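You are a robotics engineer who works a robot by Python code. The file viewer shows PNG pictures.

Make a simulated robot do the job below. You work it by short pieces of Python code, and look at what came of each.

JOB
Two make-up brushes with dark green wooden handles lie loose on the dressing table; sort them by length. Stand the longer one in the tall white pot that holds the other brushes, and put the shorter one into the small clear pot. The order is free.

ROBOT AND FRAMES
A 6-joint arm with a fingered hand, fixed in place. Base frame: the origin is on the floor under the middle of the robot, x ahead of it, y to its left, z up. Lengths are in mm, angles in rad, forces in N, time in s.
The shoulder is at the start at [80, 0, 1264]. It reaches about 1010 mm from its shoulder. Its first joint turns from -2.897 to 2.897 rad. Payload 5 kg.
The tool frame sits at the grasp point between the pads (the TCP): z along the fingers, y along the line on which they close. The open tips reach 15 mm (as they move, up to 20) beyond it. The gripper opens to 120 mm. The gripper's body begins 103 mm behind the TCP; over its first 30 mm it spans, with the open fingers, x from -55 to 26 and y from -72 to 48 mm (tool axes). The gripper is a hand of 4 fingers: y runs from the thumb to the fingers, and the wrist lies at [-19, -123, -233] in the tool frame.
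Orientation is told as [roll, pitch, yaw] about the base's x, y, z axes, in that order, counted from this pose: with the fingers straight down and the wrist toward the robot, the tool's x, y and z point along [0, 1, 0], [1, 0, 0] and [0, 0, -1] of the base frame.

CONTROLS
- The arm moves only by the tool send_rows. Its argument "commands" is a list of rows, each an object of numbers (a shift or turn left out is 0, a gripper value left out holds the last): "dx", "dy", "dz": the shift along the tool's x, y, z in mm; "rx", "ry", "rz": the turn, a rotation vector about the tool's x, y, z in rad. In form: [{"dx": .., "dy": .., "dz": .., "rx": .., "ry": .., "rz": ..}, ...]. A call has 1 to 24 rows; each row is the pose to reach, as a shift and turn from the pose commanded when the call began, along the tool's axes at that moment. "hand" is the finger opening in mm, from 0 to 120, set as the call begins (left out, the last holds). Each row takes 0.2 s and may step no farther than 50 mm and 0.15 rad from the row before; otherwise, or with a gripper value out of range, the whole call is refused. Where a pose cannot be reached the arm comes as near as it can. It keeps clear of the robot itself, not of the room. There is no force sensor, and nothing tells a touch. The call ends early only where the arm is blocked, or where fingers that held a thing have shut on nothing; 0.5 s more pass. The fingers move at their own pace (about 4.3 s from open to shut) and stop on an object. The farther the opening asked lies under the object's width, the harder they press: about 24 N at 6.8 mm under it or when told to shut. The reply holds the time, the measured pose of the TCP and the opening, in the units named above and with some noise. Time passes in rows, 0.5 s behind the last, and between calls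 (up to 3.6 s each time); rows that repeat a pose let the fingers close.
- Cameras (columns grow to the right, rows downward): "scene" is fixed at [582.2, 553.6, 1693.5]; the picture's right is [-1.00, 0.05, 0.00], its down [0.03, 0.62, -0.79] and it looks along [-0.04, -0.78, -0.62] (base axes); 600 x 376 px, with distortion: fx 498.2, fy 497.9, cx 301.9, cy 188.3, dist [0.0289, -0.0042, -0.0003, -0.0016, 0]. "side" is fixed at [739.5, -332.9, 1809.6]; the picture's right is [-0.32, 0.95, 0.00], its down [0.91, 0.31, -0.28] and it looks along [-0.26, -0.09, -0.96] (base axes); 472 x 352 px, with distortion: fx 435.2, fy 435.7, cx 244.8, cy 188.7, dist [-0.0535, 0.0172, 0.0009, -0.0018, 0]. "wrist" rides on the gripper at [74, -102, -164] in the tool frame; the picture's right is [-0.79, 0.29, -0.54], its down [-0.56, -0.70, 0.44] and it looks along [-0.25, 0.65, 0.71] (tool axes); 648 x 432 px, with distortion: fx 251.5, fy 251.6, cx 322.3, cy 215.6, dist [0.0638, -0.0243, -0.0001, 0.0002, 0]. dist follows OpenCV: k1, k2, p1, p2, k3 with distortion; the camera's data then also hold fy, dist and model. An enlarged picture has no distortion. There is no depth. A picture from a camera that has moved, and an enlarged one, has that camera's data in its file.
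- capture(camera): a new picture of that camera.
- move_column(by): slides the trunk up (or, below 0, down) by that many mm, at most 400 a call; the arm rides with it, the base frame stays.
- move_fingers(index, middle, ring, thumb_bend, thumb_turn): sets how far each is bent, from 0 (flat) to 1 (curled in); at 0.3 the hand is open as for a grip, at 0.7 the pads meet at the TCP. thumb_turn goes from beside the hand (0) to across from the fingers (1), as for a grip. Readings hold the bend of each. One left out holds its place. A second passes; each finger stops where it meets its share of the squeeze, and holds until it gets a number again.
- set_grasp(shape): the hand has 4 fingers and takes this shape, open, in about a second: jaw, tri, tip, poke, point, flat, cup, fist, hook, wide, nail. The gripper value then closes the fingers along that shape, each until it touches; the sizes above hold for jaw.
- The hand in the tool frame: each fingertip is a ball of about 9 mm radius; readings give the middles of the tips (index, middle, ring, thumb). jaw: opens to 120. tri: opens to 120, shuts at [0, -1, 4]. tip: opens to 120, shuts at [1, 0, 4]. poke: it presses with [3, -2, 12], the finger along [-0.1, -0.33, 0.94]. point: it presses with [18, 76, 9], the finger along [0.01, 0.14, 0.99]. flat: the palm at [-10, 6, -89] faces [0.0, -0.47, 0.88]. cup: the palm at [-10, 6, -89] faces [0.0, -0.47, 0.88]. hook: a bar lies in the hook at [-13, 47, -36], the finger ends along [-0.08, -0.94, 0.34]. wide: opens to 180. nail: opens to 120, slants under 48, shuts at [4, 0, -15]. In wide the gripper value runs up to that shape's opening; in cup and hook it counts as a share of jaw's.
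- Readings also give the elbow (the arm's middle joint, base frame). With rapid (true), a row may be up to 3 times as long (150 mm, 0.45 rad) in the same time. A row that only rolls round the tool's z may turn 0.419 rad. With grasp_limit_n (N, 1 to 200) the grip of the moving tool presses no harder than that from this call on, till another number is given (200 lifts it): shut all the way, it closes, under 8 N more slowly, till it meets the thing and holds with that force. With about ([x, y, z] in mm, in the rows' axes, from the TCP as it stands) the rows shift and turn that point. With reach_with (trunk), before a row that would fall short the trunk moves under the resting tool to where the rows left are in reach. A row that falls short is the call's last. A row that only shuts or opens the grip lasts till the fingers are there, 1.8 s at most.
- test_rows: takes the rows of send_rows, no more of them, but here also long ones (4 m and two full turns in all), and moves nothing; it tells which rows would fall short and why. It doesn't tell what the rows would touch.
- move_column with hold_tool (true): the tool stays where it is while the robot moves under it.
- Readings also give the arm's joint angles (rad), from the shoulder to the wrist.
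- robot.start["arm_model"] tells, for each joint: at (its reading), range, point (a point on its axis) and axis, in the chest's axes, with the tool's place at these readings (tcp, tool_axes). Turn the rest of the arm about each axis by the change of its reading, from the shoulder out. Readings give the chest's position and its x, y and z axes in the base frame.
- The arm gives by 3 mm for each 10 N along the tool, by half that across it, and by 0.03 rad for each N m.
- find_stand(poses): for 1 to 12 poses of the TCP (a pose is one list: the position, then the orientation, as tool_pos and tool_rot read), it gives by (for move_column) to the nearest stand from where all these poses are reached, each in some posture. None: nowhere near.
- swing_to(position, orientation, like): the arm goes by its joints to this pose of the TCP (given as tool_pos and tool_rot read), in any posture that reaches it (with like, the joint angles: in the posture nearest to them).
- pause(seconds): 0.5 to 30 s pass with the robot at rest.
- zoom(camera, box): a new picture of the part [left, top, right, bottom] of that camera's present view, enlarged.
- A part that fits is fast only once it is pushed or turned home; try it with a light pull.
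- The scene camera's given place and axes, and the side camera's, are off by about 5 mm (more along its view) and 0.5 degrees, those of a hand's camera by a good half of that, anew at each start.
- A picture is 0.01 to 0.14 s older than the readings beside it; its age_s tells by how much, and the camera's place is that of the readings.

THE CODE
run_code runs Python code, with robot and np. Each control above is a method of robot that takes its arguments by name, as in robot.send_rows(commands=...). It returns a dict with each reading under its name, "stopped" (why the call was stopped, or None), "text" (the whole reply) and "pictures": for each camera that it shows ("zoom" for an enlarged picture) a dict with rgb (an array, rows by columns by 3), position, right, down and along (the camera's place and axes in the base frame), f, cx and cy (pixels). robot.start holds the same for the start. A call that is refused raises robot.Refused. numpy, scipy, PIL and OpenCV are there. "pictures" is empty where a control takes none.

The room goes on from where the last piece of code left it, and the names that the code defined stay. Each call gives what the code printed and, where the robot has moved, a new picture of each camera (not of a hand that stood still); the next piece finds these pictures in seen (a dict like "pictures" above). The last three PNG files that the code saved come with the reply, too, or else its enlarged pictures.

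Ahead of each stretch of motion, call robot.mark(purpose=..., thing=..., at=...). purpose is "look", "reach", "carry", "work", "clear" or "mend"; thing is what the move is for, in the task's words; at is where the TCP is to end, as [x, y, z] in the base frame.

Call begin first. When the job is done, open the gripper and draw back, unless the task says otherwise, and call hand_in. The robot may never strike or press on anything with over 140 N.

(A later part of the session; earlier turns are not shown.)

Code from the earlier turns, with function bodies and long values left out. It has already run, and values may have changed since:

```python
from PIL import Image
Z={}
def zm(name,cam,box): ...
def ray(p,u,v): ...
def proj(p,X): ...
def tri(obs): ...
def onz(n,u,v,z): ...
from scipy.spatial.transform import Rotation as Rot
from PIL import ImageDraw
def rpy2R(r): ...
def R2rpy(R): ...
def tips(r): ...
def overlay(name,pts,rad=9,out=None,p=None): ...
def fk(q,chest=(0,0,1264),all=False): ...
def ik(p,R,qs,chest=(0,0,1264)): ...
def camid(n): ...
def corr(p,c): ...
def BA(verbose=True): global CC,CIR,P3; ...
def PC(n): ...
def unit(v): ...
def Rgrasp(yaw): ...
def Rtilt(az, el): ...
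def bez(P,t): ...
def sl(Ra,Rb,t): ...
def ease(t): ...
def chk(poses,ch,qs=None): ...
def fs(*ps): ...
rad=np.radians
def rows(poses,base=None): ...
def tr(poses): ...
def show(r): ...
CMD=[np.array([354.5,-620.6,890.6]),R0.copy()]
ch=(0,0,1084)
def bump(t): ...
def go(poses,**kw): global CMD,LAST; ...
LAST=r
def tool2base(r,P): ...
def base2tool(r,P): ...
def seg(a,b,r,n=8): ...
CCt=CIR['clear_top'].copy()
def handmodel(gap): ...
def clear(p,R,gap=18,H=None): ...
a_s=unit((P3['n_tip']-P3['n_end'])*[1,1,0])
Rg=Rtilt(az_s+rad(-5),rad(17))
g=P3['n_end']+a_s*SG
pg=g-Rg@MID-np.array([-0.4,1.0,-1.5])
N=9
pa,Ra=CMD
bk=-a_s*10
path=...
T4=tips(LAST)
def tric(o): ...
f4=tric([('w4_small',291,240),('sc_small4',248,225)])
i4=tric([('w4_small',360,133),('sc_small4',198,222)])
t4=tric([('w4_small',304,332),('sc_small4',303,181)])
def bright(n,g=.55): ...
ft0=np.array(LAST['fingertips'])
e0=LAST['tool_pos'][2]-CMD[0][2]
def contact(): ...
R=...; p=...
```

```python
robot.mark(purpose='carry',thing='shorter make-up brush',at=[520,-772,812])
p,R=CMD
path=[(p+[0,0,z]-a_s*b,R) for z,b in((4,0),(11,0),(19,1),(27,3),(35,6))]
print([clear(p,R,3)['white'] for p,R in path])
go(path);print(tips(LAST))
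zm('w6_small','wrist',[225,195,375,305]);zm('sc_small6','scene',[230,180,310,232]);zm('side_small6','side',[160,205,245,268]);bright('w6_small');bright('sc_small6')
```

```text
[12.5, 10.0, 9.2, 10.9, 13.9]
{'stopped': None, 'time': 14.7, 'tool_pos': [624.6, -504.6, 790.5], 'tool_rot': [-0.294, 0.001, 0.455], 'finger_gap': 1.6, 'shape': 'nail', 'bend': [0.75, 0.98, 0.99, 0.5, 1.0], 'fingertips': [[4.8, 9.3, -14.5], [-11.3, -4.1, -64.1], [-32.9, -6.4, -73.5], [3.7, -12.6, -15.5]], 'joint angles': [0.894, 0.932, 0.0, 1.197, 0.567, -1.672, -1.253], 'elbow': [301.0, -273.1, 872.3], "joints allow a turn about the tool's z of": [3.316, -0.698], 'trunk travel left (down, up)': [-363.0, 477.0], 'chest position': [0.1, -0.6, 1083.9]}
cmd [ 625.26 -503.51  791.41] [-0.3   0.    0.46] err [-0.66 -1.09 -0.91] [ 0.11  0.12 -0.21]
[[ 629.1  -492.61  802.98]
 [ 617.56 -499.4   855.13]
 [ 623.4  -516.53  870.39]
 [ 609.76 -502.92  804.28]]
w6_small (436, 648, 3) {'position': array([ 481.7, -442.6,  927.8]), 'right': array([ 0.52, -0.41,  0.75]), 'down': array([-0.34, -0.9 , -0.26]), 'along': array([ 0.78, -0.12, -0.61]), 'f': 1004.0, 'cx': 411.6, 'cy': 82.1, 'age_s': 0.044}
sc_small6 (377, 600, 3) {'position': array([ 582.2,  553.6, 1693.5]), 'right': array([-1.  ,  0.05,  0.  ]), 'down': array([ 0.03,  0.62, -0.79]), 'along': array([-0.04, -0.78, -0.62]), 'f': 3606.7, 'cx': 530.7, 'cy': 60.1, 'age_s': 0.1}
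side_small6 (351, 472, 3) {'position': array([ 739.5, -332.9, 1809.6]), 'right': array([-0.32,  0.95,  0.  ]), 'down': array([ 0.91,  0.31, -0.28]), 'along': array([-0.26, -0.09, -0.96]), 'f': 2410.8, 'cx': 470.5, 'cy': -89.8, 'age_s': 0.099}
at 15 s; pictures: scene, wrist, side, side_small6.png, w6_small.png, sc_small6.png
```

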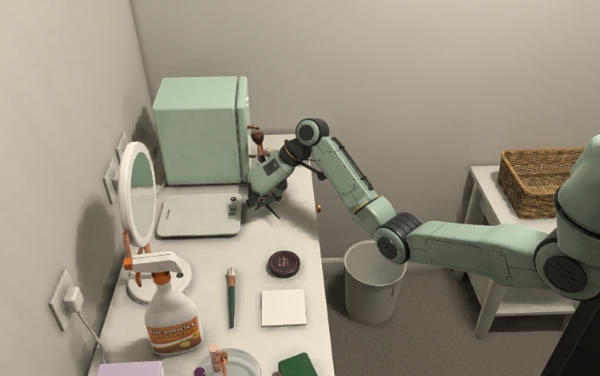

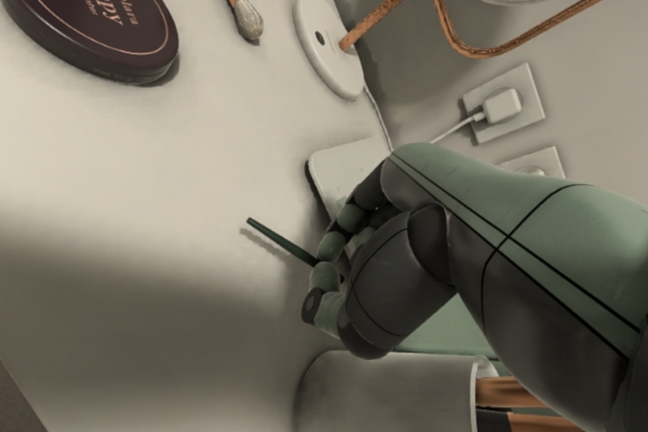

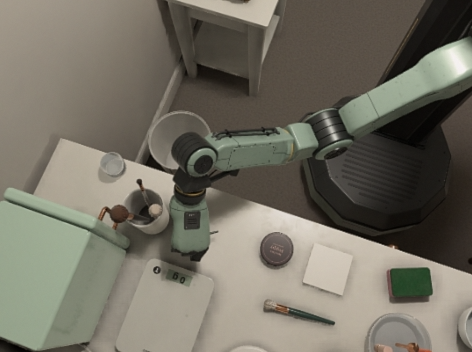

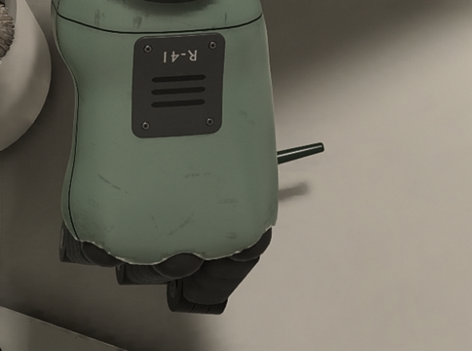

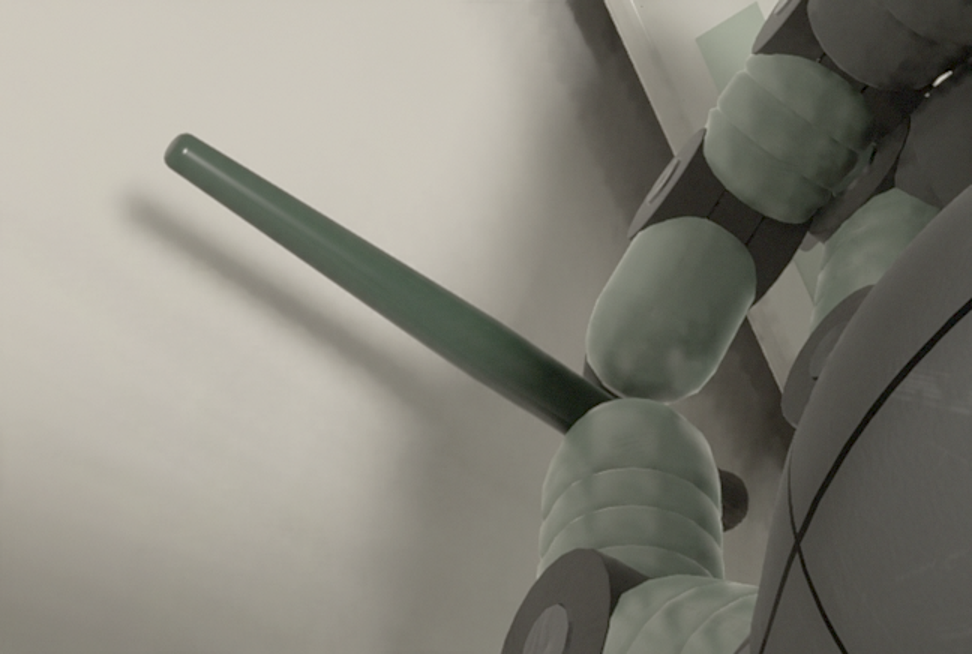

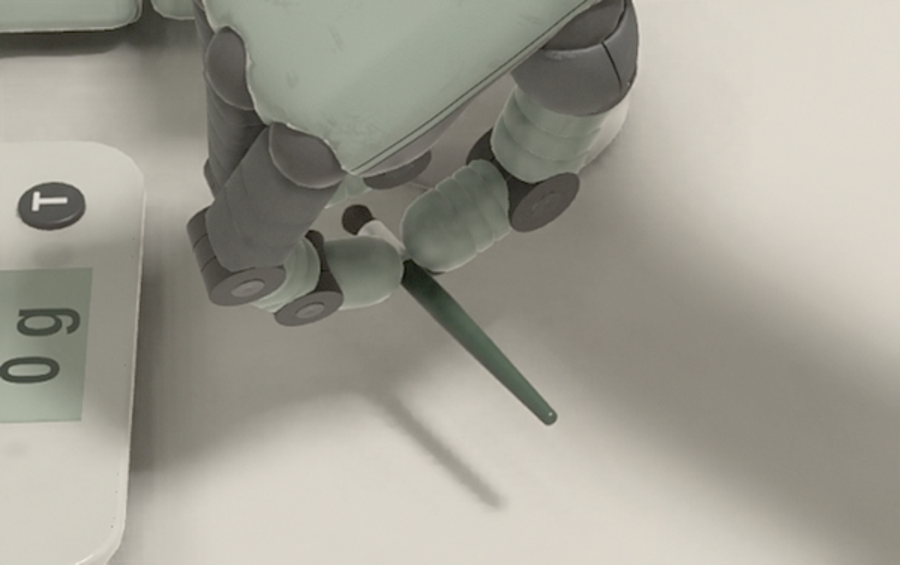

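```python
e6=tric([('w6_small',118,99),('sc_small6',368,280),('side_small6',324,146.5)])
h6=tric([('w6_small',479,333),('sc_small6',238,147)])
print(e6,h6)
BE=base2tool(LAST,e6[0])[0];BH=base2tool(LAST,h6[0])[0];BA_=unit(BH-BE);print(BE,BH,BA_,np.linalg.norm(BH-BE))
def brushS(): 
    s=np.linspace(2,88,30);r=np.interp(s,[0,45,65,82,88],[2.5,4.2,3.8,3.8,4.2])
    return np.c_[BE+s[:,None]*BA_,r]
def poseB(end,az,el,roll=0,BE_=None,A=None):
    # pose that puts the brush's end at 'end', its axis at azimuth az and elevation el
    BE_=BE if BE_ is None else BE_;A=BA_ if A is None else A
    y=unit(np.array([0,1,0])-A*A[1]);Ft=np.array([A,y,np.cross(A,y)]).T
    a=np.array([np.cos(az)*np.cos(el),np.sin(az)*np.cos(el),np.sin(el)]);yb=np.array([-np.sin(az),np.cos(az),0])
    R=Rot.from_rotvec(a*roll).as_matrix()@np.array([a,yb,np.cross(a,yb)]).T@Ft.T
    return np.array(end)-R@BE_,R
C=np.r_[CCt[:2],0]
for az in(-50,-56,-62):
  for el in (42,46,50):
    h=np.array([np.cos(rad(az)),np.sin(rad(az)),0])
    p,R=poseB(C-h*19+[0,0,766],rad(az),rad(el))
    print(az,el,p,clear(p,R,20),clear(p,R,H=brushS())['cpot'],ik(p,R,LAST['joint angles'],ch))
# inner floor of the clear pot
for z in (761,762,763,764,766):
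    print(z,[round(float(np.linalg.norm(onz(PC(n),u,v,z)[:2]-C[:2])),1) for n,u,v in [('side_clear',190,222),('side_clear',270,141),('side_clear',215,165),('w_clear',354,265),('w_clear',320,188),('w_clear',275,160)]],[round(float(np.linalg.norm(onz(PC(n),u,v,z)[:2]-C[:2])),1) for n,u,v in [('side_clear',181,220),('side_clear',268,132),('w_clear',363,262),('w_clear',275,150)]])
```

```text
(array([ 582.82, -443.09,  793.7 ]), [0.3, 0.3, 0.1]) (array([ 631.51, -515.84,  799.46]), [0.6, 0.6])
[ 69.53 -10.5  -24.39] [-15.17   1.26  -4.77] [-0.97  0.13  0.22] 87.73051478136753
-50 42 [ 536.69 -780.33  809.51] {'wpot': 56.7, 'cpot': 5.8, 'white': 122.3, 'brown': 94.4, 'dark': 69.7, 'handle': 82.2, 'fridge': 95.9, 'table': 43.6} 2.8 (array([ 1.24,  1.29,  0.  ,  0.21,  1.13, -1.04, -2.51]), np.float64(9.029140198557817))
-50 46 [ 534.65 -777.89  813.62] {'wpot': 55.4, 'cpot': 8.5, 'white': 121.2, 'brown': 93.1, 'dark': 68.8, 'handle': 82.3, 'fridge': 98.9, 'table': 46.5} 4.0 (array([ 1.25,  1.28,  0.  ,  0.21,  1.2 , -1.04, -2.59]), np.float64(1.1901739886191398))
-50 50 [ 532.42 -775.24  817.49] {'wpot': 53.9, 'cpot': 11.3, 'white': 120.0, 'brown': 91.8, 'dark': 66.6, 'handle': 82.6, 'fridge': 102.0, 'table': 49.1} 3.9 (array([ 1.25,  1.14,  0.  ,  0.48,  1.19, -1.07, -2.52]), np.float64(2.813710774869974e-13))
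-56 42 [ 533.27 -782.99  809.51] {'wpot': 55.2, 'cpot': 5.8, 'white': 119.9, 'brown': 95.6, 'dark': 65.9, 'handle': 83.2, 'fridge': 93.0, 'table': 43.6} 2.7 (array([ 1.22,  1.19,  0.  ,  0.44,  1.03, -1.02, -2.31]), np.float64(5.991632810322329e-12))
-56 46 [ 531.49 -780.35  813.62] {'wpot': 53.8, 'cpot': 8.5, 'white': 118.0, 'brown': 94.1, 'dark': 64.4, 'handle': 82.5, 'fridge': 95.5, 'table': 46.5} 3.9 (array([ 1.23,  1.09,  0.  ,  0.61,  1.05, -1.02, -2.3 ]), np.float64(1.3837227828589407e-13))
-56 50 [ 529.56 -777.48  817.49] {'wpot': 52.4, 'cpot': 11.3, 'white': 116.4, 'brown': 92.7, 'dark': 63.6, 'handle': 82.1, 'fridge': 98.2, 'table': 49.1} 3.9 (array([ 1.23,  1.03,  0.  ,  0.72,  1.08, -1.01, -2.33]), np.float64(1.0014181421783656e-11))
-62 42 [ 529.59 -785.27  809.51] {'wpot': 52.9, 'cpot': 5.8, 'white': 116.8, 'brown': 95.3, 'dark': 62.8, 'handle': 85.0, 'fridge': 90.5, 'table': 43.6} 2.8 (array([ 1.21,  1.08,  0.  ,  0.67,  0.91, -0.98, -2.11]), np.float64(6.248324245158456e-13))
-62 46 [ 528.1  -782.46  813.62] {'wpot': 50.7, 'cpot': 8.5, 'white': 114.1, 'brown': 93.6, 'dark': 60.3, 'handle': 83.7, 'fridge': 92.7, 'table': 46.5} 4.0 (array([ 1.21,  1.01,  0.  ,  0.78,  0.93, -0.97, -2.14]), np.float64(2.7055357954040033e-13))
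-62 50 [ 526.47 -779.41  817.49] {'wpot': 48.8, 'cpot': 11.3, 'white': 111.9, 'brown': 91.9, 'dark': 58.5, 'handle': 82.5, 'fridge': 95.0, 'table': 49.1} 3.9 (array([ 1.21,  0.96,  0.  ,  0.86,  0.97, -0.94, -2.18]), np.float64(2.6723732450026725e-13))
761 [22.9, 24.5, 24.1, 23.2, 22.5, 23.7] [25.6, 27.4, 26.0, 26.4]
762 [22.6, 24.2, 23.6, 22.5, 21.9, 23.3] [25.3, 27.0, 25.3, 26.0]
763 [22.3, 23.8, 23.1, 21.9, 21.2, 22.9] [24.9, 26.6, 24.7, 25.6]
764 [22.0, 23.4, 22.6, 21.3, 20.5, 22.6] [24.6, 26.2, 24.0, 25.3]
766 [21.4, 22.7, 21.7, 20.1, 19.2, 22.0] [24.0, 25.5, 22.7, 24.6]
at 15 s; pictures: none, as the robot has not moved
```

```python
AZ=rad(-61);hS=np.array([np.cos(AZ),np.sin(AZ),0])
p1,R1=poseB(C-hS*6+[0,0,814],AZ,rad(44))
pa,Ra=CMD;N=20
def mk(P,N,Ra,R1,ra=0,rb=1):
    tt=np.linspace(0,1,400);pts=np.array([bez(P,t) for t in tt]);s=np.r_[0,np.cumsum(np.linalg.norm(np.diff(pts,axis=0),axis=1))];s/=s[-1]
    return [(bez(P,np.interp(ease(i/N),s,tt)),sl(Ra,R1,ease((i/N-ra)/(rb-ra)))) for i in range(1,N+1)]
path=mk([pa,[490,-470,835],[425,-580,865],[455,-740,880],p1],N,Ra,R1,.05,.95)
q=LAST['joint angles'];pp=pa
for p,R in path:
    c=clear(p,R,3);b=clear(p,R,H=brushS());q,e=ik(p,R,q,ch)
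    print(p.round(),round(np.linalg.norm(p-pp)),min(c,key=c.get),min(c.values()),min(b,key=b.get),min(b.values()),q,round(e,1));pp=p
print(tr(path)['text'])
```

```text
[ 622. -503.  792.] 3 white 15.5 table 32.4 [ 0.9   0.93  0.    1.21  0.57 -1.68 -1.26] 0.0
[ 614. -501.  795.] 9 white 20.6 table 34.7 [ 0.9   0.91  0.    1.25  0.58 -1.7  -1.25] 0.0
[ 600. -499.  800.] 14 white 28.8 table 37.9 [ 0.92  0.88  0.    1.33  0.58 -1.73 -1.24] 0.0
[ 582. -498.  806.] 19 white 38.4 table 41.9 [ 0.94  0.85  0.    1.42  0.59 -1.76 -1.24] 0.0
[ 561. -500.  813.] 23 wpot 45.7 table 46.8 [ 0.97  0.81  0.    1.51  0.61 -1.79 -1.25] 0.0
[ 537. -507.  822.] 26 wpot 50.1 table 52.4 [ 1.01  0.78  0.    1.59  0.63 -1.81 -1.26] 0.0
[ 514. -521.  831.] 29 wpot 50.8 table 59.6 [ 1.05  0.77  0.    1.64  0.65 -1.81 -1.3 ] 0.0
[ 493. -542.  841.] 31 wpot 51.5 wpot 68.1 [ 1.1   0.77  0.    1.65  0.67 -1.8  -1.34] 0.0
[ 478. -568.  849.] 32 wpot 53.8 wpot 72.3 [ 1.15  0.78  0.    1.63  0.69 -1.76 -1.4 ] 0.0
[ 469. -599.  856.] 33 dark 49.7 wpot 77.7 [ 1.19  0.8   0.    1.58  0.71 -1.7  -1.47] 0.0
[ 465. -631.  861.] 33 dark 43.9 wpot 84.9 [ 1.22  0.83  0.    1.5   0.73 -1.63 -1.54] 0.0
[ 466. -663.  865.] 32 dark 46.5 wpot 94.3 [ 1.23  0.86  0.    1.41  0.74 -1.55 -1.62] 0.0
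[ 472. -693.  867.] 31 dark 48.2 cpot 83.6 [ 1.24  0.9   0.    1.31  0.76 -1.46 -1.7 ] 0.0
[ 480. -721.  868.] 29 dark 51.0 cpot 67.4 [ 1.24  0.94  0.    1.19  0.78 -1.36 -1.78] 0.0
[ 491. -744.  868.] 26 dark 52.7 cpot 50.4 [ 1.24  0.98  0.    1.08  0.81 -1.27 -1.85] 0.0
[ 504. -763.  866.] 23 dark 53.9 cpot 32.9 [ 1.23  1.03  0.    0.96  0.83 -1.19 -1.93] 0.0
[ 516. -778.  864.] 19 dark 55.7 cpot 20.6 [ 1.23  1.07  0.    0.85  0.86 -1.11 -2.  ] 0.0
[ 526. -788.  862.] 14 dark 56.9 cpot 19.7 [ 1.22  1.11  0.    0.75  0.89 -1.05 -2.06] 0.0
[ 533. -793.  860.] 9 cpot 56.9 cpot 23.7 [ 1.21  1.14  0.    0.68  0.91 -1.02 -2.1 ] 0.0
[ 536. -795.  860.] 3 cpot 56.6 cpot 25.5 [ 1.21  1.15  0.    0.64  0.92 -1.   -2.11] 0.0
every row is in reach
fingertips at the last pose, as now bent (base frame): [[538.0, -778.0, 864.0], [509.0, -755.0, 903.0], [506.0, -761.0, 926.0], [518.0, -786.0, 864.0]]
at 15 s; pictures: scene, wrist, side
```

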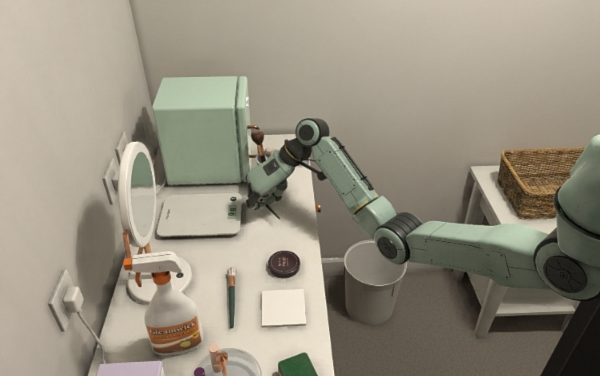

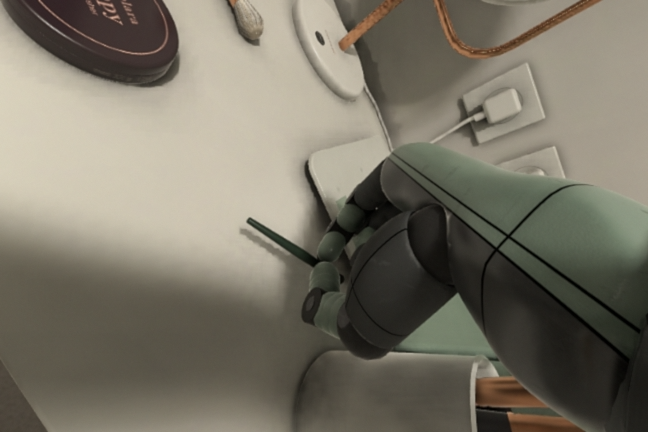

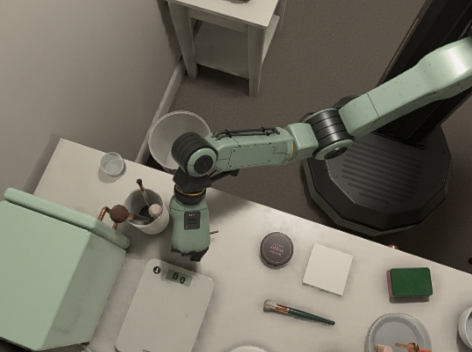

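```python
p1,R1=poseB(C-hS*13+[0,0,811],AZ,rad(44))
path=mk([pa,[500,-470,835],[435,-580,865],[470,-745,890],p1],20,Ra,R1,.05,.95)
cs=[(min(clear(p,R,3).values()),min(clear(p,R,H=brushS()).values())) for p,R in path];print(cs)
if min(min(c) for c in cs)>13:
    go(path);print(tips(LAST))
    zm('w7_small','wrist',[185,175,385,325]);zm('sc_small7','scene',[265,115,335,175]);zm('side_small7','side',[65,130,145,190]);bright('w7_small',.8);bright('sc_small7',.8);bright('side_small7',.8)
```

```text
[(15.4, 32.4), (20.5, 34.8), (28.5, 38.1), (37.9, 42.3), (44.5, 47.4), (47.7, 53.2), (47.3, 59.0), (46.3, 60.7), (47.5, 63.0), (42.1, 67.5), (34.5, 74.5), (36.9, 84.5), (39.2, 86.5), (43.1, 70.8), (46.5, 54.2), (49.0, 36.9), (52.2, 22.4), (53.6, 16.6), (54.1, 17.3), (53.0, 18.2)]
{'stopped': None, 'time': 19.2, 'tool_pos': [531.2, -788.6, 856.9], 'tool_rot': [-0.99, -0.091, 0.412], 'finger_gap': 0.0, 'shape': 'nail', 'bend': [0.75, 0.98, 0.99, 0.51, 1.0], 'fingertips': [[4.8, 9.3, -14.5], [-10.6, -4.2, -64.4], [-32.9, -6.4, -73.5], [2.7, -11.8, -14.7]], 'joint angles': [1.211, 1.112, 0.0, 0.723, 0.901, -1.033, -2.08], 'elbow': [213.3, -357.6, 933.7], "joints allow a turn about the tool's z of": [1.222, -0.524], 'trunk travel left (down, up)': [-363.0, 477.0], 'chest position': [0.1, -0.7, 1083.9]}
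cmd [ 532.38 -788.81  856.59] [-0.99 -0.09  0.41] err [-1.18  0.21  0.31] [-0.    0.14  0.17]
[[ 533.45 -771.51  861.67]
 [ 504.46 -747.88  900.53]
 [ 502.33 -753.86  923.87]
 [ 514.43 -780.9   861.61]]
w7_small (436, 648, 3) {'position': array([ 364.7, -669.1,  876.5]), 'right': array([0.18, 0.1 , 0.98]), 'down': array([-0.39, -0.91,  0.16]), 'along': array([ 0.91, -0.41, -0.12]), 'f': 738.5, 'cx': 430.6, 'cy': 118.8, 'age_s': 0.04}
sc_small7 (377, 600, 3) {'position': array([ 582.2,  553.6, 1693.5]), 'right': array([-1.  ,  0.05,  0.  ]), 'down': array([ 0.03,  0.62, -0.79]), 'along': array([-0.04, -0.78, -0.62]), 'f': 3126.5, 'cx': 311.9, 'cy': 459.7, 'age_s': 0.062}
side_small7 (351, 472, 3) {'position': array([ 739.5, -332.9, 1809.6]), 'right': array([-0.32,  0.95,  0.  ]), 'down': array([ 0.91,  0.31, -0.28]), 'along': array([-0.26, -0.09, -0.96]), 'f': 2523.1, 'cx': 1050.8, 'cy': 343.1, 'age_s': 0.061}
at 19 s; pictures: scene, wrist, side, w7_small.png, sc_small7.png, side_small7.png
```

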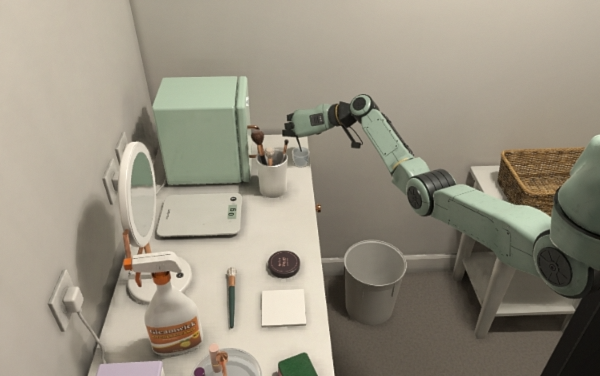

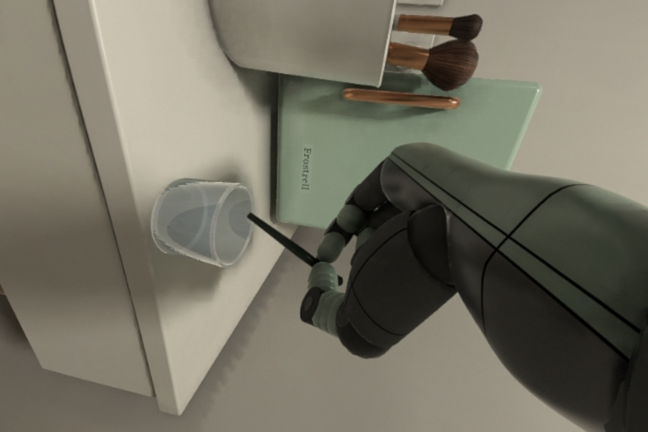

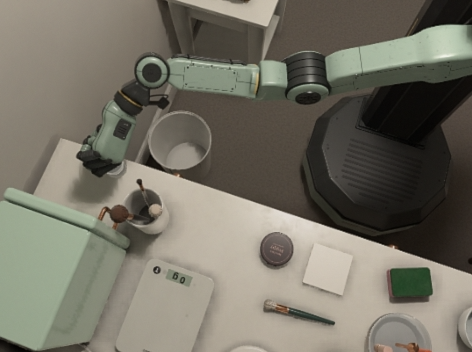

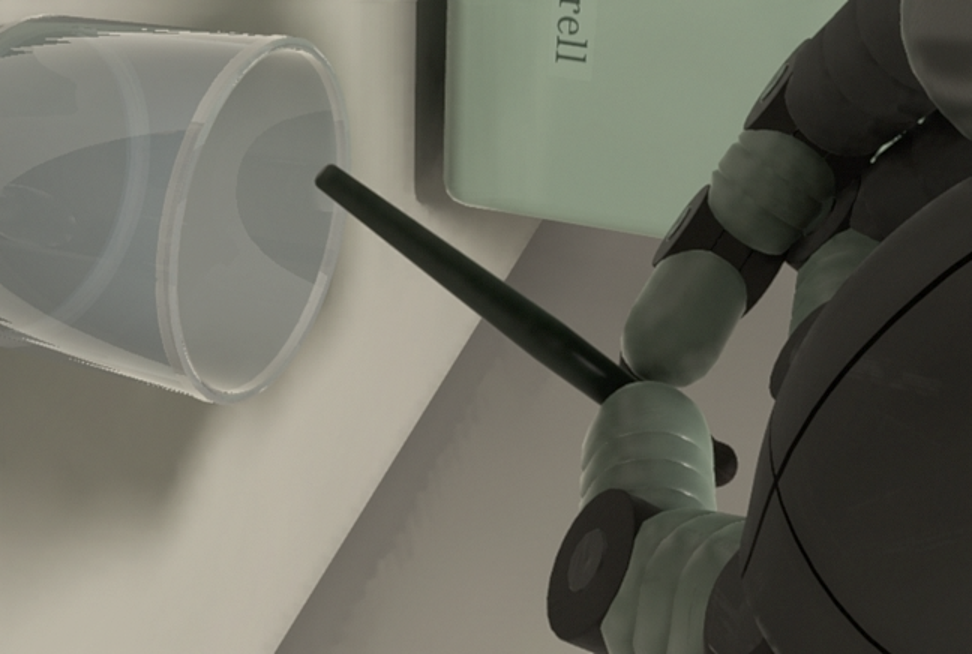

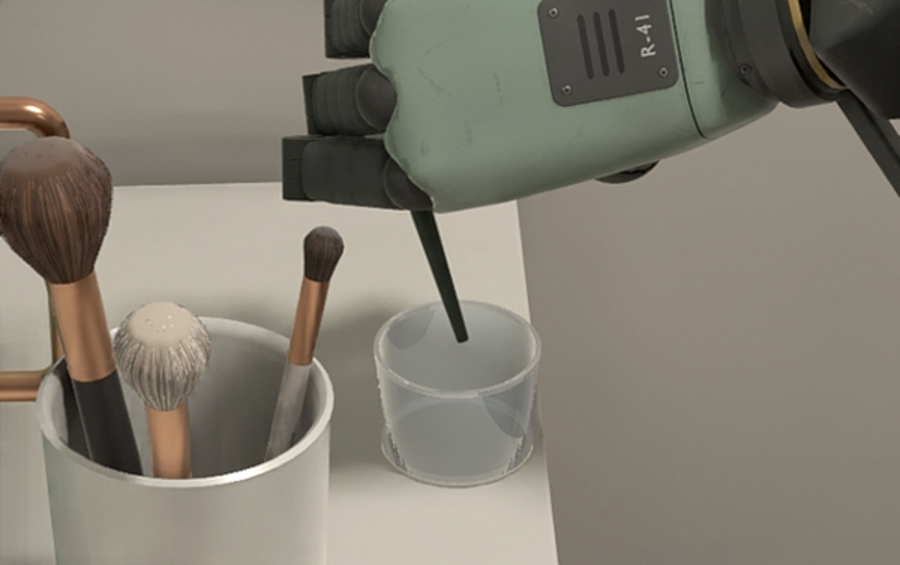

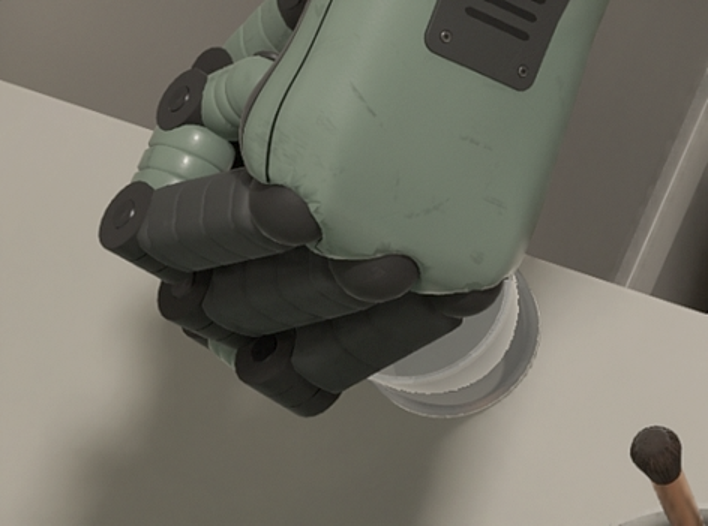

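```python
e7=tric([('w7_small',214,115),('sc_small7',308.5,227.5)]);print(e7,tool2base(LAST,BE),C-hS*13)
BE7=base2tool(LAST,e7[0])[0];print(BE7,BE)
# a second point on the axis
o,d=ray(PC('w7_small'),412,257);o2,d2=ray(PC('sc_small7'),282,141);n=np.cross(d2,ray(PC('sc_small7'),308.5,227.5)[1]);X=o+d*((o2-o)@n)/(d@n)
print(X,unit(X-e7[0]),np.degrees([np.arctan2(*(X-e7[0])[[1,0]]),np.arcsin(unit(X-e7[0])[2])]),unit(base2tool(LAST,X)[0]-BE7))
zm('w7_pot','wrist',[135,165,285,280])
def circ(c,r,n=60): return np.array([[c[0]+r*np.cos(a),c[1]+r*np.sin(a),c[2]] for a in np.linspace(0,2*np.pi,n)])
def draw(n,curves,s=1.5):
    p=PC(n);im=Image.fromarray(p['rgb']);im=im.resize((int(im.width*s),int(im.height*s)),Image.BICUBIC);d=ImageDraw.Draw(im)
    for c in curves:
        for u,v in (proj(p,c)+.5)*s-.5: d.ellipse([u-1,v-1,u+1,v+1],fill='red')
    im.save(n+'.png')
cv=[circ(CCt,CCt[3]),circ(CIR['clear_bot'],CIR['clear_bot'][3])]
draw('w7_pot',cv);draw('sc_small7',cv)
```

```text
(array([ 508.14, -739.33,  808.32]), [0.1, 0.1]) [[ 501.9  -737.52  811.38]] [ 503.34 -737.64    0.  ]
[ 70.17  -5.81 -18.99] [ 69.53 -10.5  -24.39]
[ 524.69 -778.7   853.72] [ 0.27 -0.63  0.73] [-67.2   46.75] [-0.98  0.06  0.17]
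w7_pot (436, 648, 3) {'position': array([ 364.7, -669.1,  876.5]), 'right': array([0.18, 0.1 , 0.98]), 'down': array([-0.39, -0.91,  0.16]), 'along': array([ 0.91, -0.41, -0.12]), 'f': 959.3, 'cx': 742.7, 'cy': 192.0, 'age_s': 0.04}
at 19 s; pictures: w7_pot.png, sc_small7.png
```

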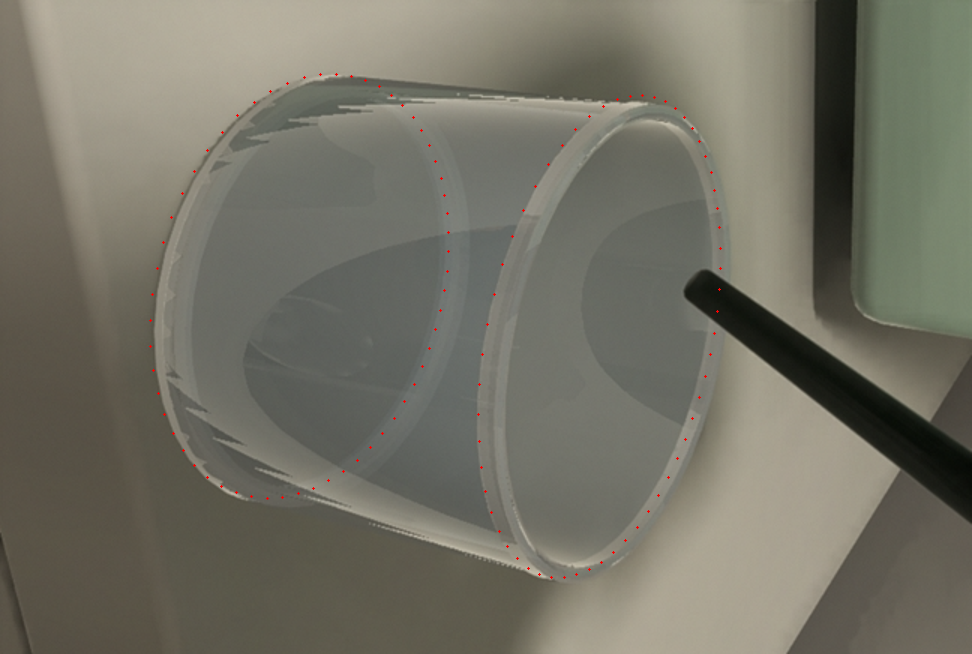

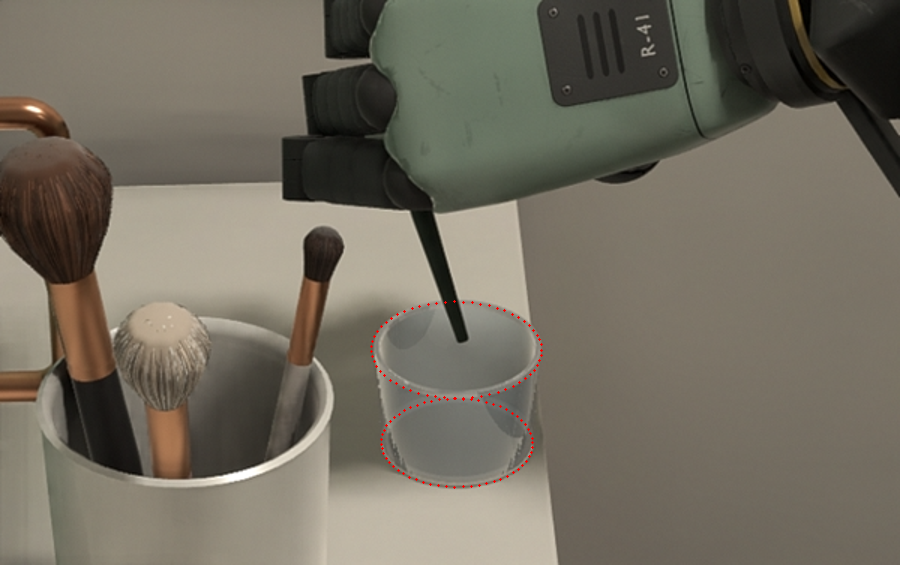

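```python
BA_=unit(base2tool(LAST,X)[0]-BE7);BE=BE7
AZ=rad(-66);hS=np.array([np.cos(AZ),np.sin(AZ),0])
p2,R2=poseB(C-hS*18.5+[0,0,767.5],AZ,rad(43))
pa,Ra=CMD;N=8
path=[(bez([pa,(pa+p2)/2+(p2-pa)*[.3,.3,0],p2],ease(i/N)),sl(Ra,R2,ease(i/N*1.3))) for i in range(1,N+1)]
cs=[(clear(p,R,3)['cpot'],clear(p,R,H=brushS())['cpot']) for p,R in path];print(cs,clear(p2,R2,22))
robot.mark(purpose='carry',thing='shorter make-up brush',at=[float(v) for v in p2])
if min(min(c) for c in cs)>2:
    go(path);print(tips(LAST),tool2base(LAST,BE))
    zm('w8_small','wrist',[205,170,385,320]);zm('sc_small8','scene',[270,135,330,175]);bright('w8_small',.8);bright('sc_small8',.8)
```

```text
[(51.2, 17.7), (46.4, 14.7), (39.7, 11.7), (31.9, 9.2), (23.8, 7.2), (16.7, 5.6), (11.7, 4.9), (9.8, 4.5)] {'wpot': 51.4, 'cpot': 10.0, 'white': 115.1, 'brown': 94.3, 'dark': 60.5, 'handle': 83.8, 'fridge': 90.3, 'table': 47.9}
{'stopped': None, 'time': 21.3, 'tool_pos': [526.4, -784.8, 811.6], 'tool_rot': [-0.925, -0.037, 0.377], 'finger_gap': 0.0, 'shape': 'nail', 'bend': [0.75, 0.97, 0.99, 0.51, 1.0], 'fingertips': [[4.8, 9.3, -14.5], [-10.5, -4.9, -64.1], [-32.9, -6.4, -73.5], [3.9, -12.2, -15.0]], 'joint angles': [1.196, 1.086, 0.0, 0.698, 0.819, -1.018, -2.046], 'elbow': [215.8, -353.7, 931.0], "joints allow a turn about the tool's z of": [1.047, -0.349], 'trunk travel left (down, up)': [-363.0, 477.0], 'chest position': [0.1, -0.7, 1083.9]}
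cmd [ 527.07 -783.95  812.31] [-0.93 -0.04  0.38] err [-0.67 -0.85 -0.71] [-0.03  0.09 -0.03]
[[ 529.55 -767.99  816.83]
 [ 503.71 -745.52  858.35]
 [ 503.71 -751.95  881.82]
 [ 509.59 -776.05  817.06]] [[ 501.41 -732.96  766.8 ]]
w8_small (436, 648, 3) {'position': array([ 365.8, -660. ,  848.7]), 'right': array([0.25, 0.06, 0.97]), 'down': array([-0.4 , -0.9 ,  0.16]), 'along': array([ 0.88, -0.43, -0.2 ]), 'f': 738.1, 'cx': 402.3, 'cy': 133.2, 'age_s': 0.03}
sc_small8 (377, 600, 3) {'position': array([ 582.2,  553.6, 1693.5]), 'right': array([-1.  ,  0.05,  0.  ]), 'down': array([ 0.03,  0.62, -0.79]), 'along': array([-0.04, -0.78, -0.62]), 'f': 4686.5, 'cx': 317.5, 'cy': 501.3, 'age_s': 0.086}
at 21 s; pictures: scene, wrist, side, w8_small.png, sc_small8.png
```

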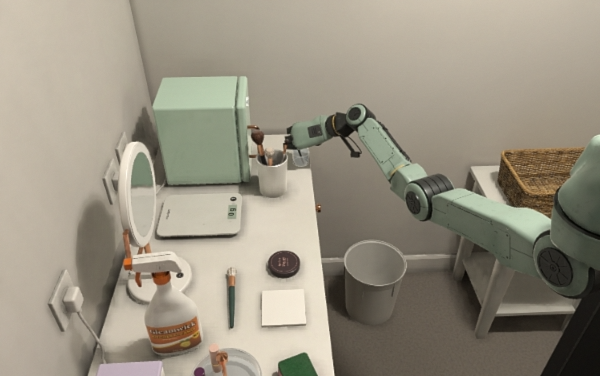

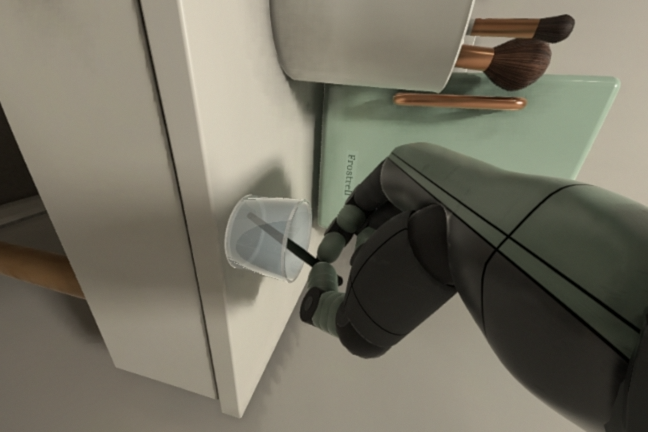

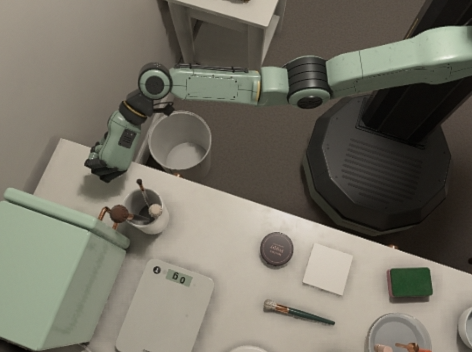

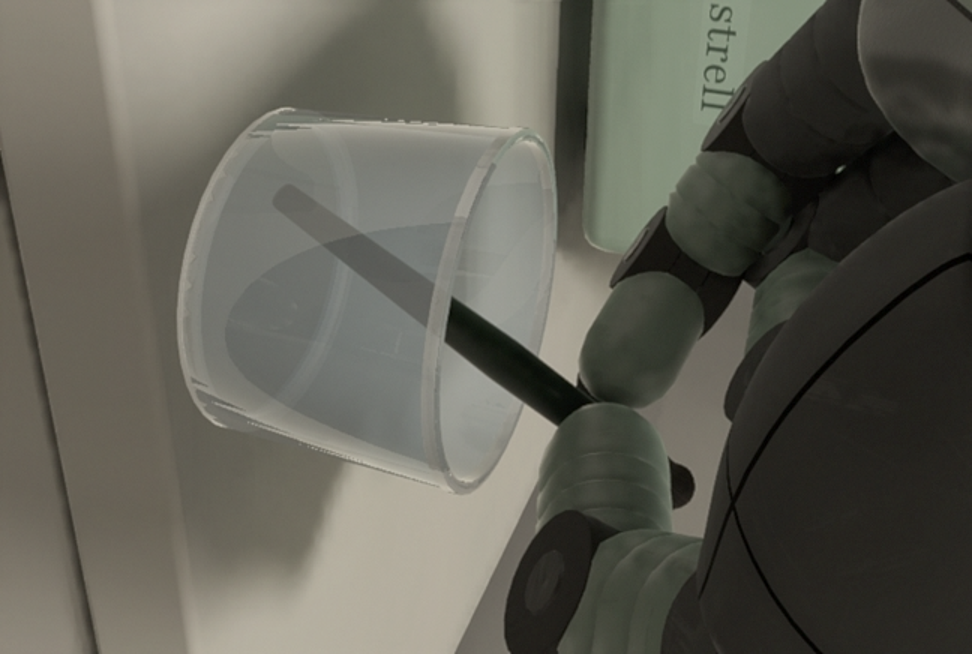

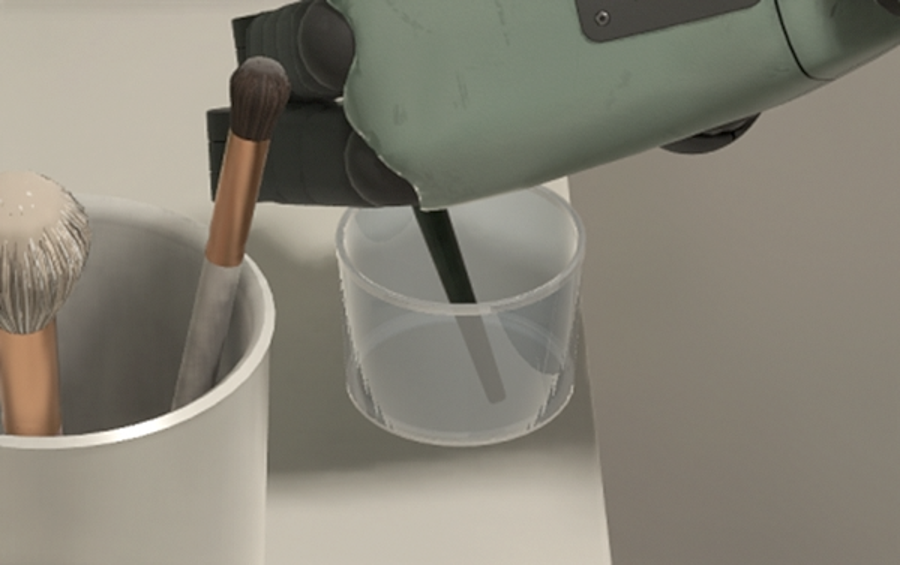

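```python
e8=tric([('w8_small',186,129),('sc_small8',332,267)]);print(e8,np.linalg.norm(e8[0][:2]-C[:2]))
d=(C-hS*19.3+[0,0,765.6])-e8[0];print(d)
assert np.linalg.norm(d)<4
p,R=CMD;go([(p+d,R)])
robot.mark(purpose='clear',thing='shorter make-up brush',at=[500,-745,880])
go([tuple(CMD)]*3,hand=24)
zm('w9_small','wrist',[205,170,385,320]);zm('sc_small9','scene',[270,135,330,175]);bright('w9_small',.8);bright('sc_small9',.8)
```

```text
(array([ 501.63, -731.6 ,  767.22]), [0.3, 0.3]) 19.1617818375584
[ 0.16  0.23 -1.62]
{'stopped': None, 'time': 21.8, 'tool_pos': [526.7, -783.9, 810.2], 'tool_rot': [-0.925, -0.037, 0.377], 'finger_gap': 0.0, 'shape': 'nail', 'bend': [0.75, 0.97, 0.99, 0.51, 1.0], 'fingertips': [[4.8, 9.3, -14.5], [-10.8, -3.9, -63.6], [-32.9, -6.4, -73.5], [2.6, -11.8, -15.0]], 'joint angles': [1.196, 1.087, 0.0, 0.695, 0.82, -1.016, -2.049], 'elbow': [215.8, -353.7, 931.0], "joints allow a turn about the tool's z of": [1.047, -0.349], 'trunk travel left (down, up)': [-363.0, 477.0], 'chest position': [0.2, -0.7, 1083.9]}
cmd [ 527.23 -783.73  810.7 ] [-0.93 -0.04  0.38] err [-0.53 -0.17 -0.5 ] [-0.03  0.09 -0.03]
{'stopped': None, 'time': 23.6, 'tool_pos': [526.6, -783.9, 810.2], 'tool_rot': [-0.925, -0.037, 0.377], 'finger_gap': 23.7, 'shape': 'nail', 'bend': [0.72, 0.93, 0.95, 0.48, 1.0], 'fingertips': [[4.1, 21.4, -13.5], [-10.4, -4.2, -56.2], [-33.1, -7.6, -66.1], [3.0, -22.4, -16.2]], 'joint angles': [1.196, 1.087, 0.0, 0.695, 0.82, -1.016, -2.049], 'elbow': [215.8, -353.7, 931.0], "joints allow a turn about the tool's z of": [1.047, -0.349], 'trunk travel left (down, up)': [-363.0, 477.0], 'chest position': [0.1, -0.7, 1083.9]}
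cmd [ 527.23 -783.73  810.7 ] [-0.93 -0.04  0.38] err [-0.63 -0.17 -0.5 ] [-0.03  0.09 -0.03]
w9_small (436, 648, 3) {'position': array([ 366.3, -659. ,  847.3]), 'right': array([0.25, 0.05, 0.97]), 'down': array([-0.4 , -0.9 ,  0.15]), 'along': array([ 0.88, -0.43, -0.2 ]), 'f': 738.1, 'cx': 402.3, 'cy': 133.2, 'age_s': 0.035}
sc_small9 (377, 600, 3) {'position': array([ 582.2,  553.6, 1693.5]), 'right': array([-1.  ,  0.05,  0.  ]), 'down': array([ 0.03,  0.62, -0.79]), 'along': array([-0.04, -0.78, -0.62]), 'f': 4686.5, 'cx': 317.5, 'cy': 501.3, 'age_s': 0.091}
at 24 s; pictures: scene, wrist, side, w9_small.png, sc_small9.png
```

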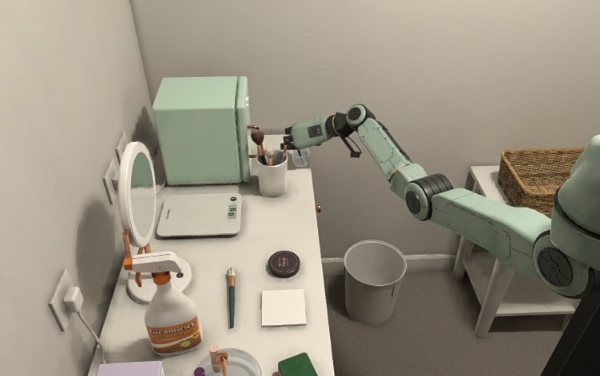

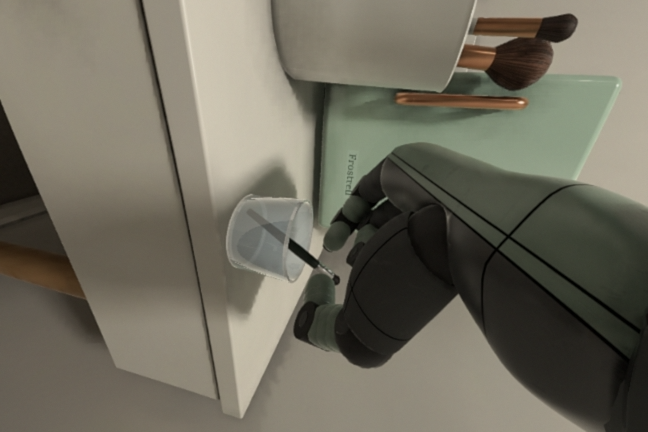

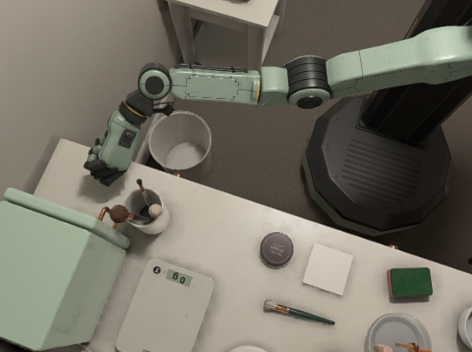

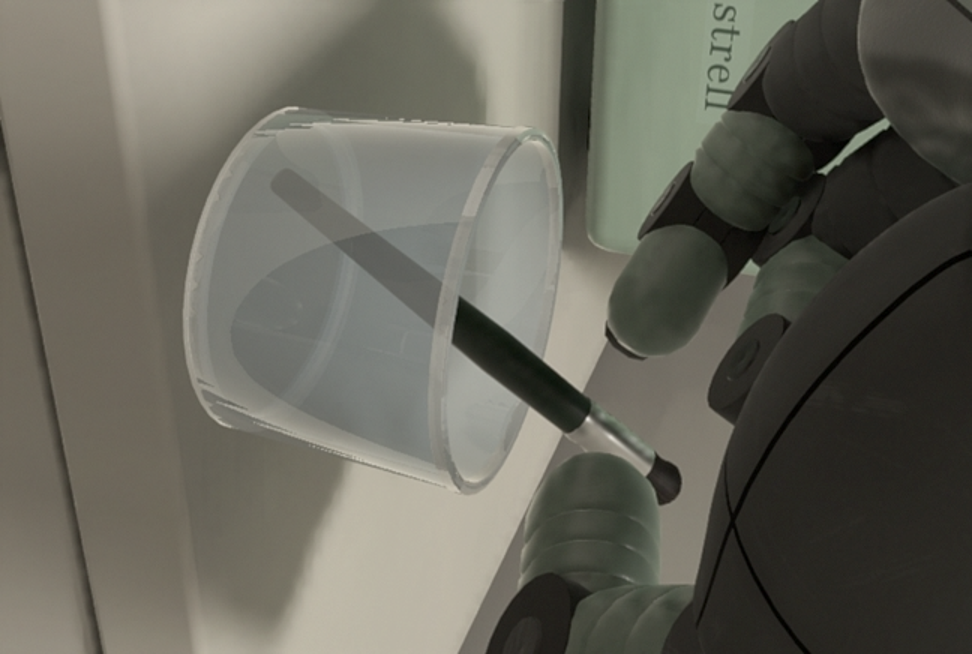

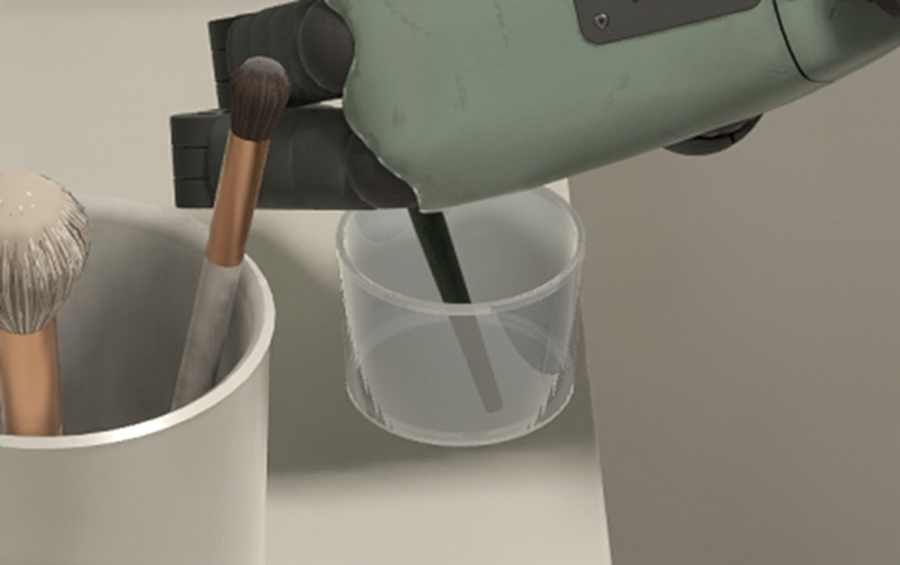

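```python
r2={'tool_pos':[562.4,-483.3,792.9],'tool_rot':[0.003,0.001,0.342]}
def ontoolx(n,u,v,x,r):
    o,d=ray(PC(n),u,v);ot=base2tool(r,o)[0];dt=rpy2R(r['tool_rot']).T@d;return ot+dt*(x-ot[0])/dt[0]
for k,o in {'midDIP':[('w2_small',465,180),('sc_nail',283,161)],'idxDIP':[('w3_small',318,122),('sc_nail',174,298)],'thIP':[('w7_small',390,375),('sc_nail',502,186)]}.items():
    if k!='thIP':
        X,e=tric(o);print(k,base2tool(r2,X),e)
print('thIP',ontoolx('sc_nail',502,186,13,r2),'idxPIP',ontoolx('sc_nail',98,240,19,r2),ontoolx('sc_nail',98,240,22,r2),'thMCP',ontoolx('sc_nail',548,33,14,r2))
# standing brushes
wb=tric([('sc_white',279,186),('w_white',276,100),('w1_white',299,103),('sc_small7',111,269)]);print('white head base',wb)
wf=tric([('w_white',255,155),('w1_white',267,166)]);print('white fer base',wf)
db=tric([('sc_white',406,77),('side_white',209,54),('w1_white',385,229),('sc_small8',166,91)]);print('dark head base',db)
df=tric([('side_white',221,86),('sc_white',392,149),('sc_small8',149,174)]);print('dark fer base',df)
for a,b in((P3['white'],wf[0]),(P3['dark'],df[0])):
    print(a,b,a+(b-a)*(766-a[2])/(b[2]-a[2]))
print(onz(PC('side_white'),290,236,790),onz(PC('side_white'),256,168,815),onz(PC('side_white'),252,241,768))
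zm('side_white2','side',[112,178,182,235]);bright('side_white2',.5)
zm('side_long2','side',[250,280,350,345]);zm('sc_long2','scene',[180,258,290,336]);
```

```text
midDIP [[ -3.82   3.84 -38.14]] [0.2, 0.2]
idxDIP [[ 12.08  37.03 -20.05]] [0.2, 0.2]
thIP [ 13.   -44.06 -28.33] idxPIP [ 19.    56.73 -48.89] [ 22.    57.7  -51.55] thMCP [ 14.   -54.63 -71.1 ]
white head base (array([ 604.6 , -569.21,  905.36]), [1.3, 1.0, 1.5, 0.5])
white fer base (array([ 601.69, -575.75,  877.98]), [0.8, 0.8])
dark head base (array([ 559.47, -622.37,  911.7 ]), [0.4, 1.0, 0.4, 0.3])
dark fer base (array([ 564.88, -621.41,  882.2 ]), [0.6, 0.3, 0.3])
[ 604.86 -566.12  926.86] [ 601.69 -575.75  877.98] [ 594.43 -597.82  766.  ]
[ 556.88 -624.01  921.94] [ 564.88 -621.41  882.2 ] [ 588.24 -613.79  766.  ]
[ 602.34 -594.46  790.  ] [ 582.31 -613.57  815.  ] [ 607.12 -615.72  768.  ]
side_white2 (351, 472, 3) {'position': array([ 739.5, -332.9, 1809.6]), 'right': array([-0.32,  0.95,  0.  ]), 'down': array([ 0.91,  0.31, -0.28]), 'along': array([-0.26, -0.09, -0.96]), 'f': 2671.1, 'cx': 837.6, 'cy': 65.9, 'age_s': 0.09}
side_long2 (351, 472, 3) {'position': array([ 739.5, -332.9, 1809.6]), 'right': array([-0.32,  0.95,  0.  ]), 'down': array([ 0.91,  0.31, -0.28]), 'along': array([-0.26, -0.09, -0.96]), 'f': 2030.3, 'cx': -24.4, 'cy': -405.5, 'age_s': 0.09}
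sc_long2 (377, 600, 3) {'position': array([ 582.2,  553.6, 1693.5]), 'right': array([-1.  ,  0.05,  0.  ]), 'down': array([ 0.03,  0.62, -0.79]), 'along': array([-0.04, -0.78, -0.62]), 'f': 2408.1, 'cx': 622.0, 'cy': -336.2, 'age_s': 0.091}
at 24 s; pictures: side_white2.png, side_long2.png, sc_long2.png
```

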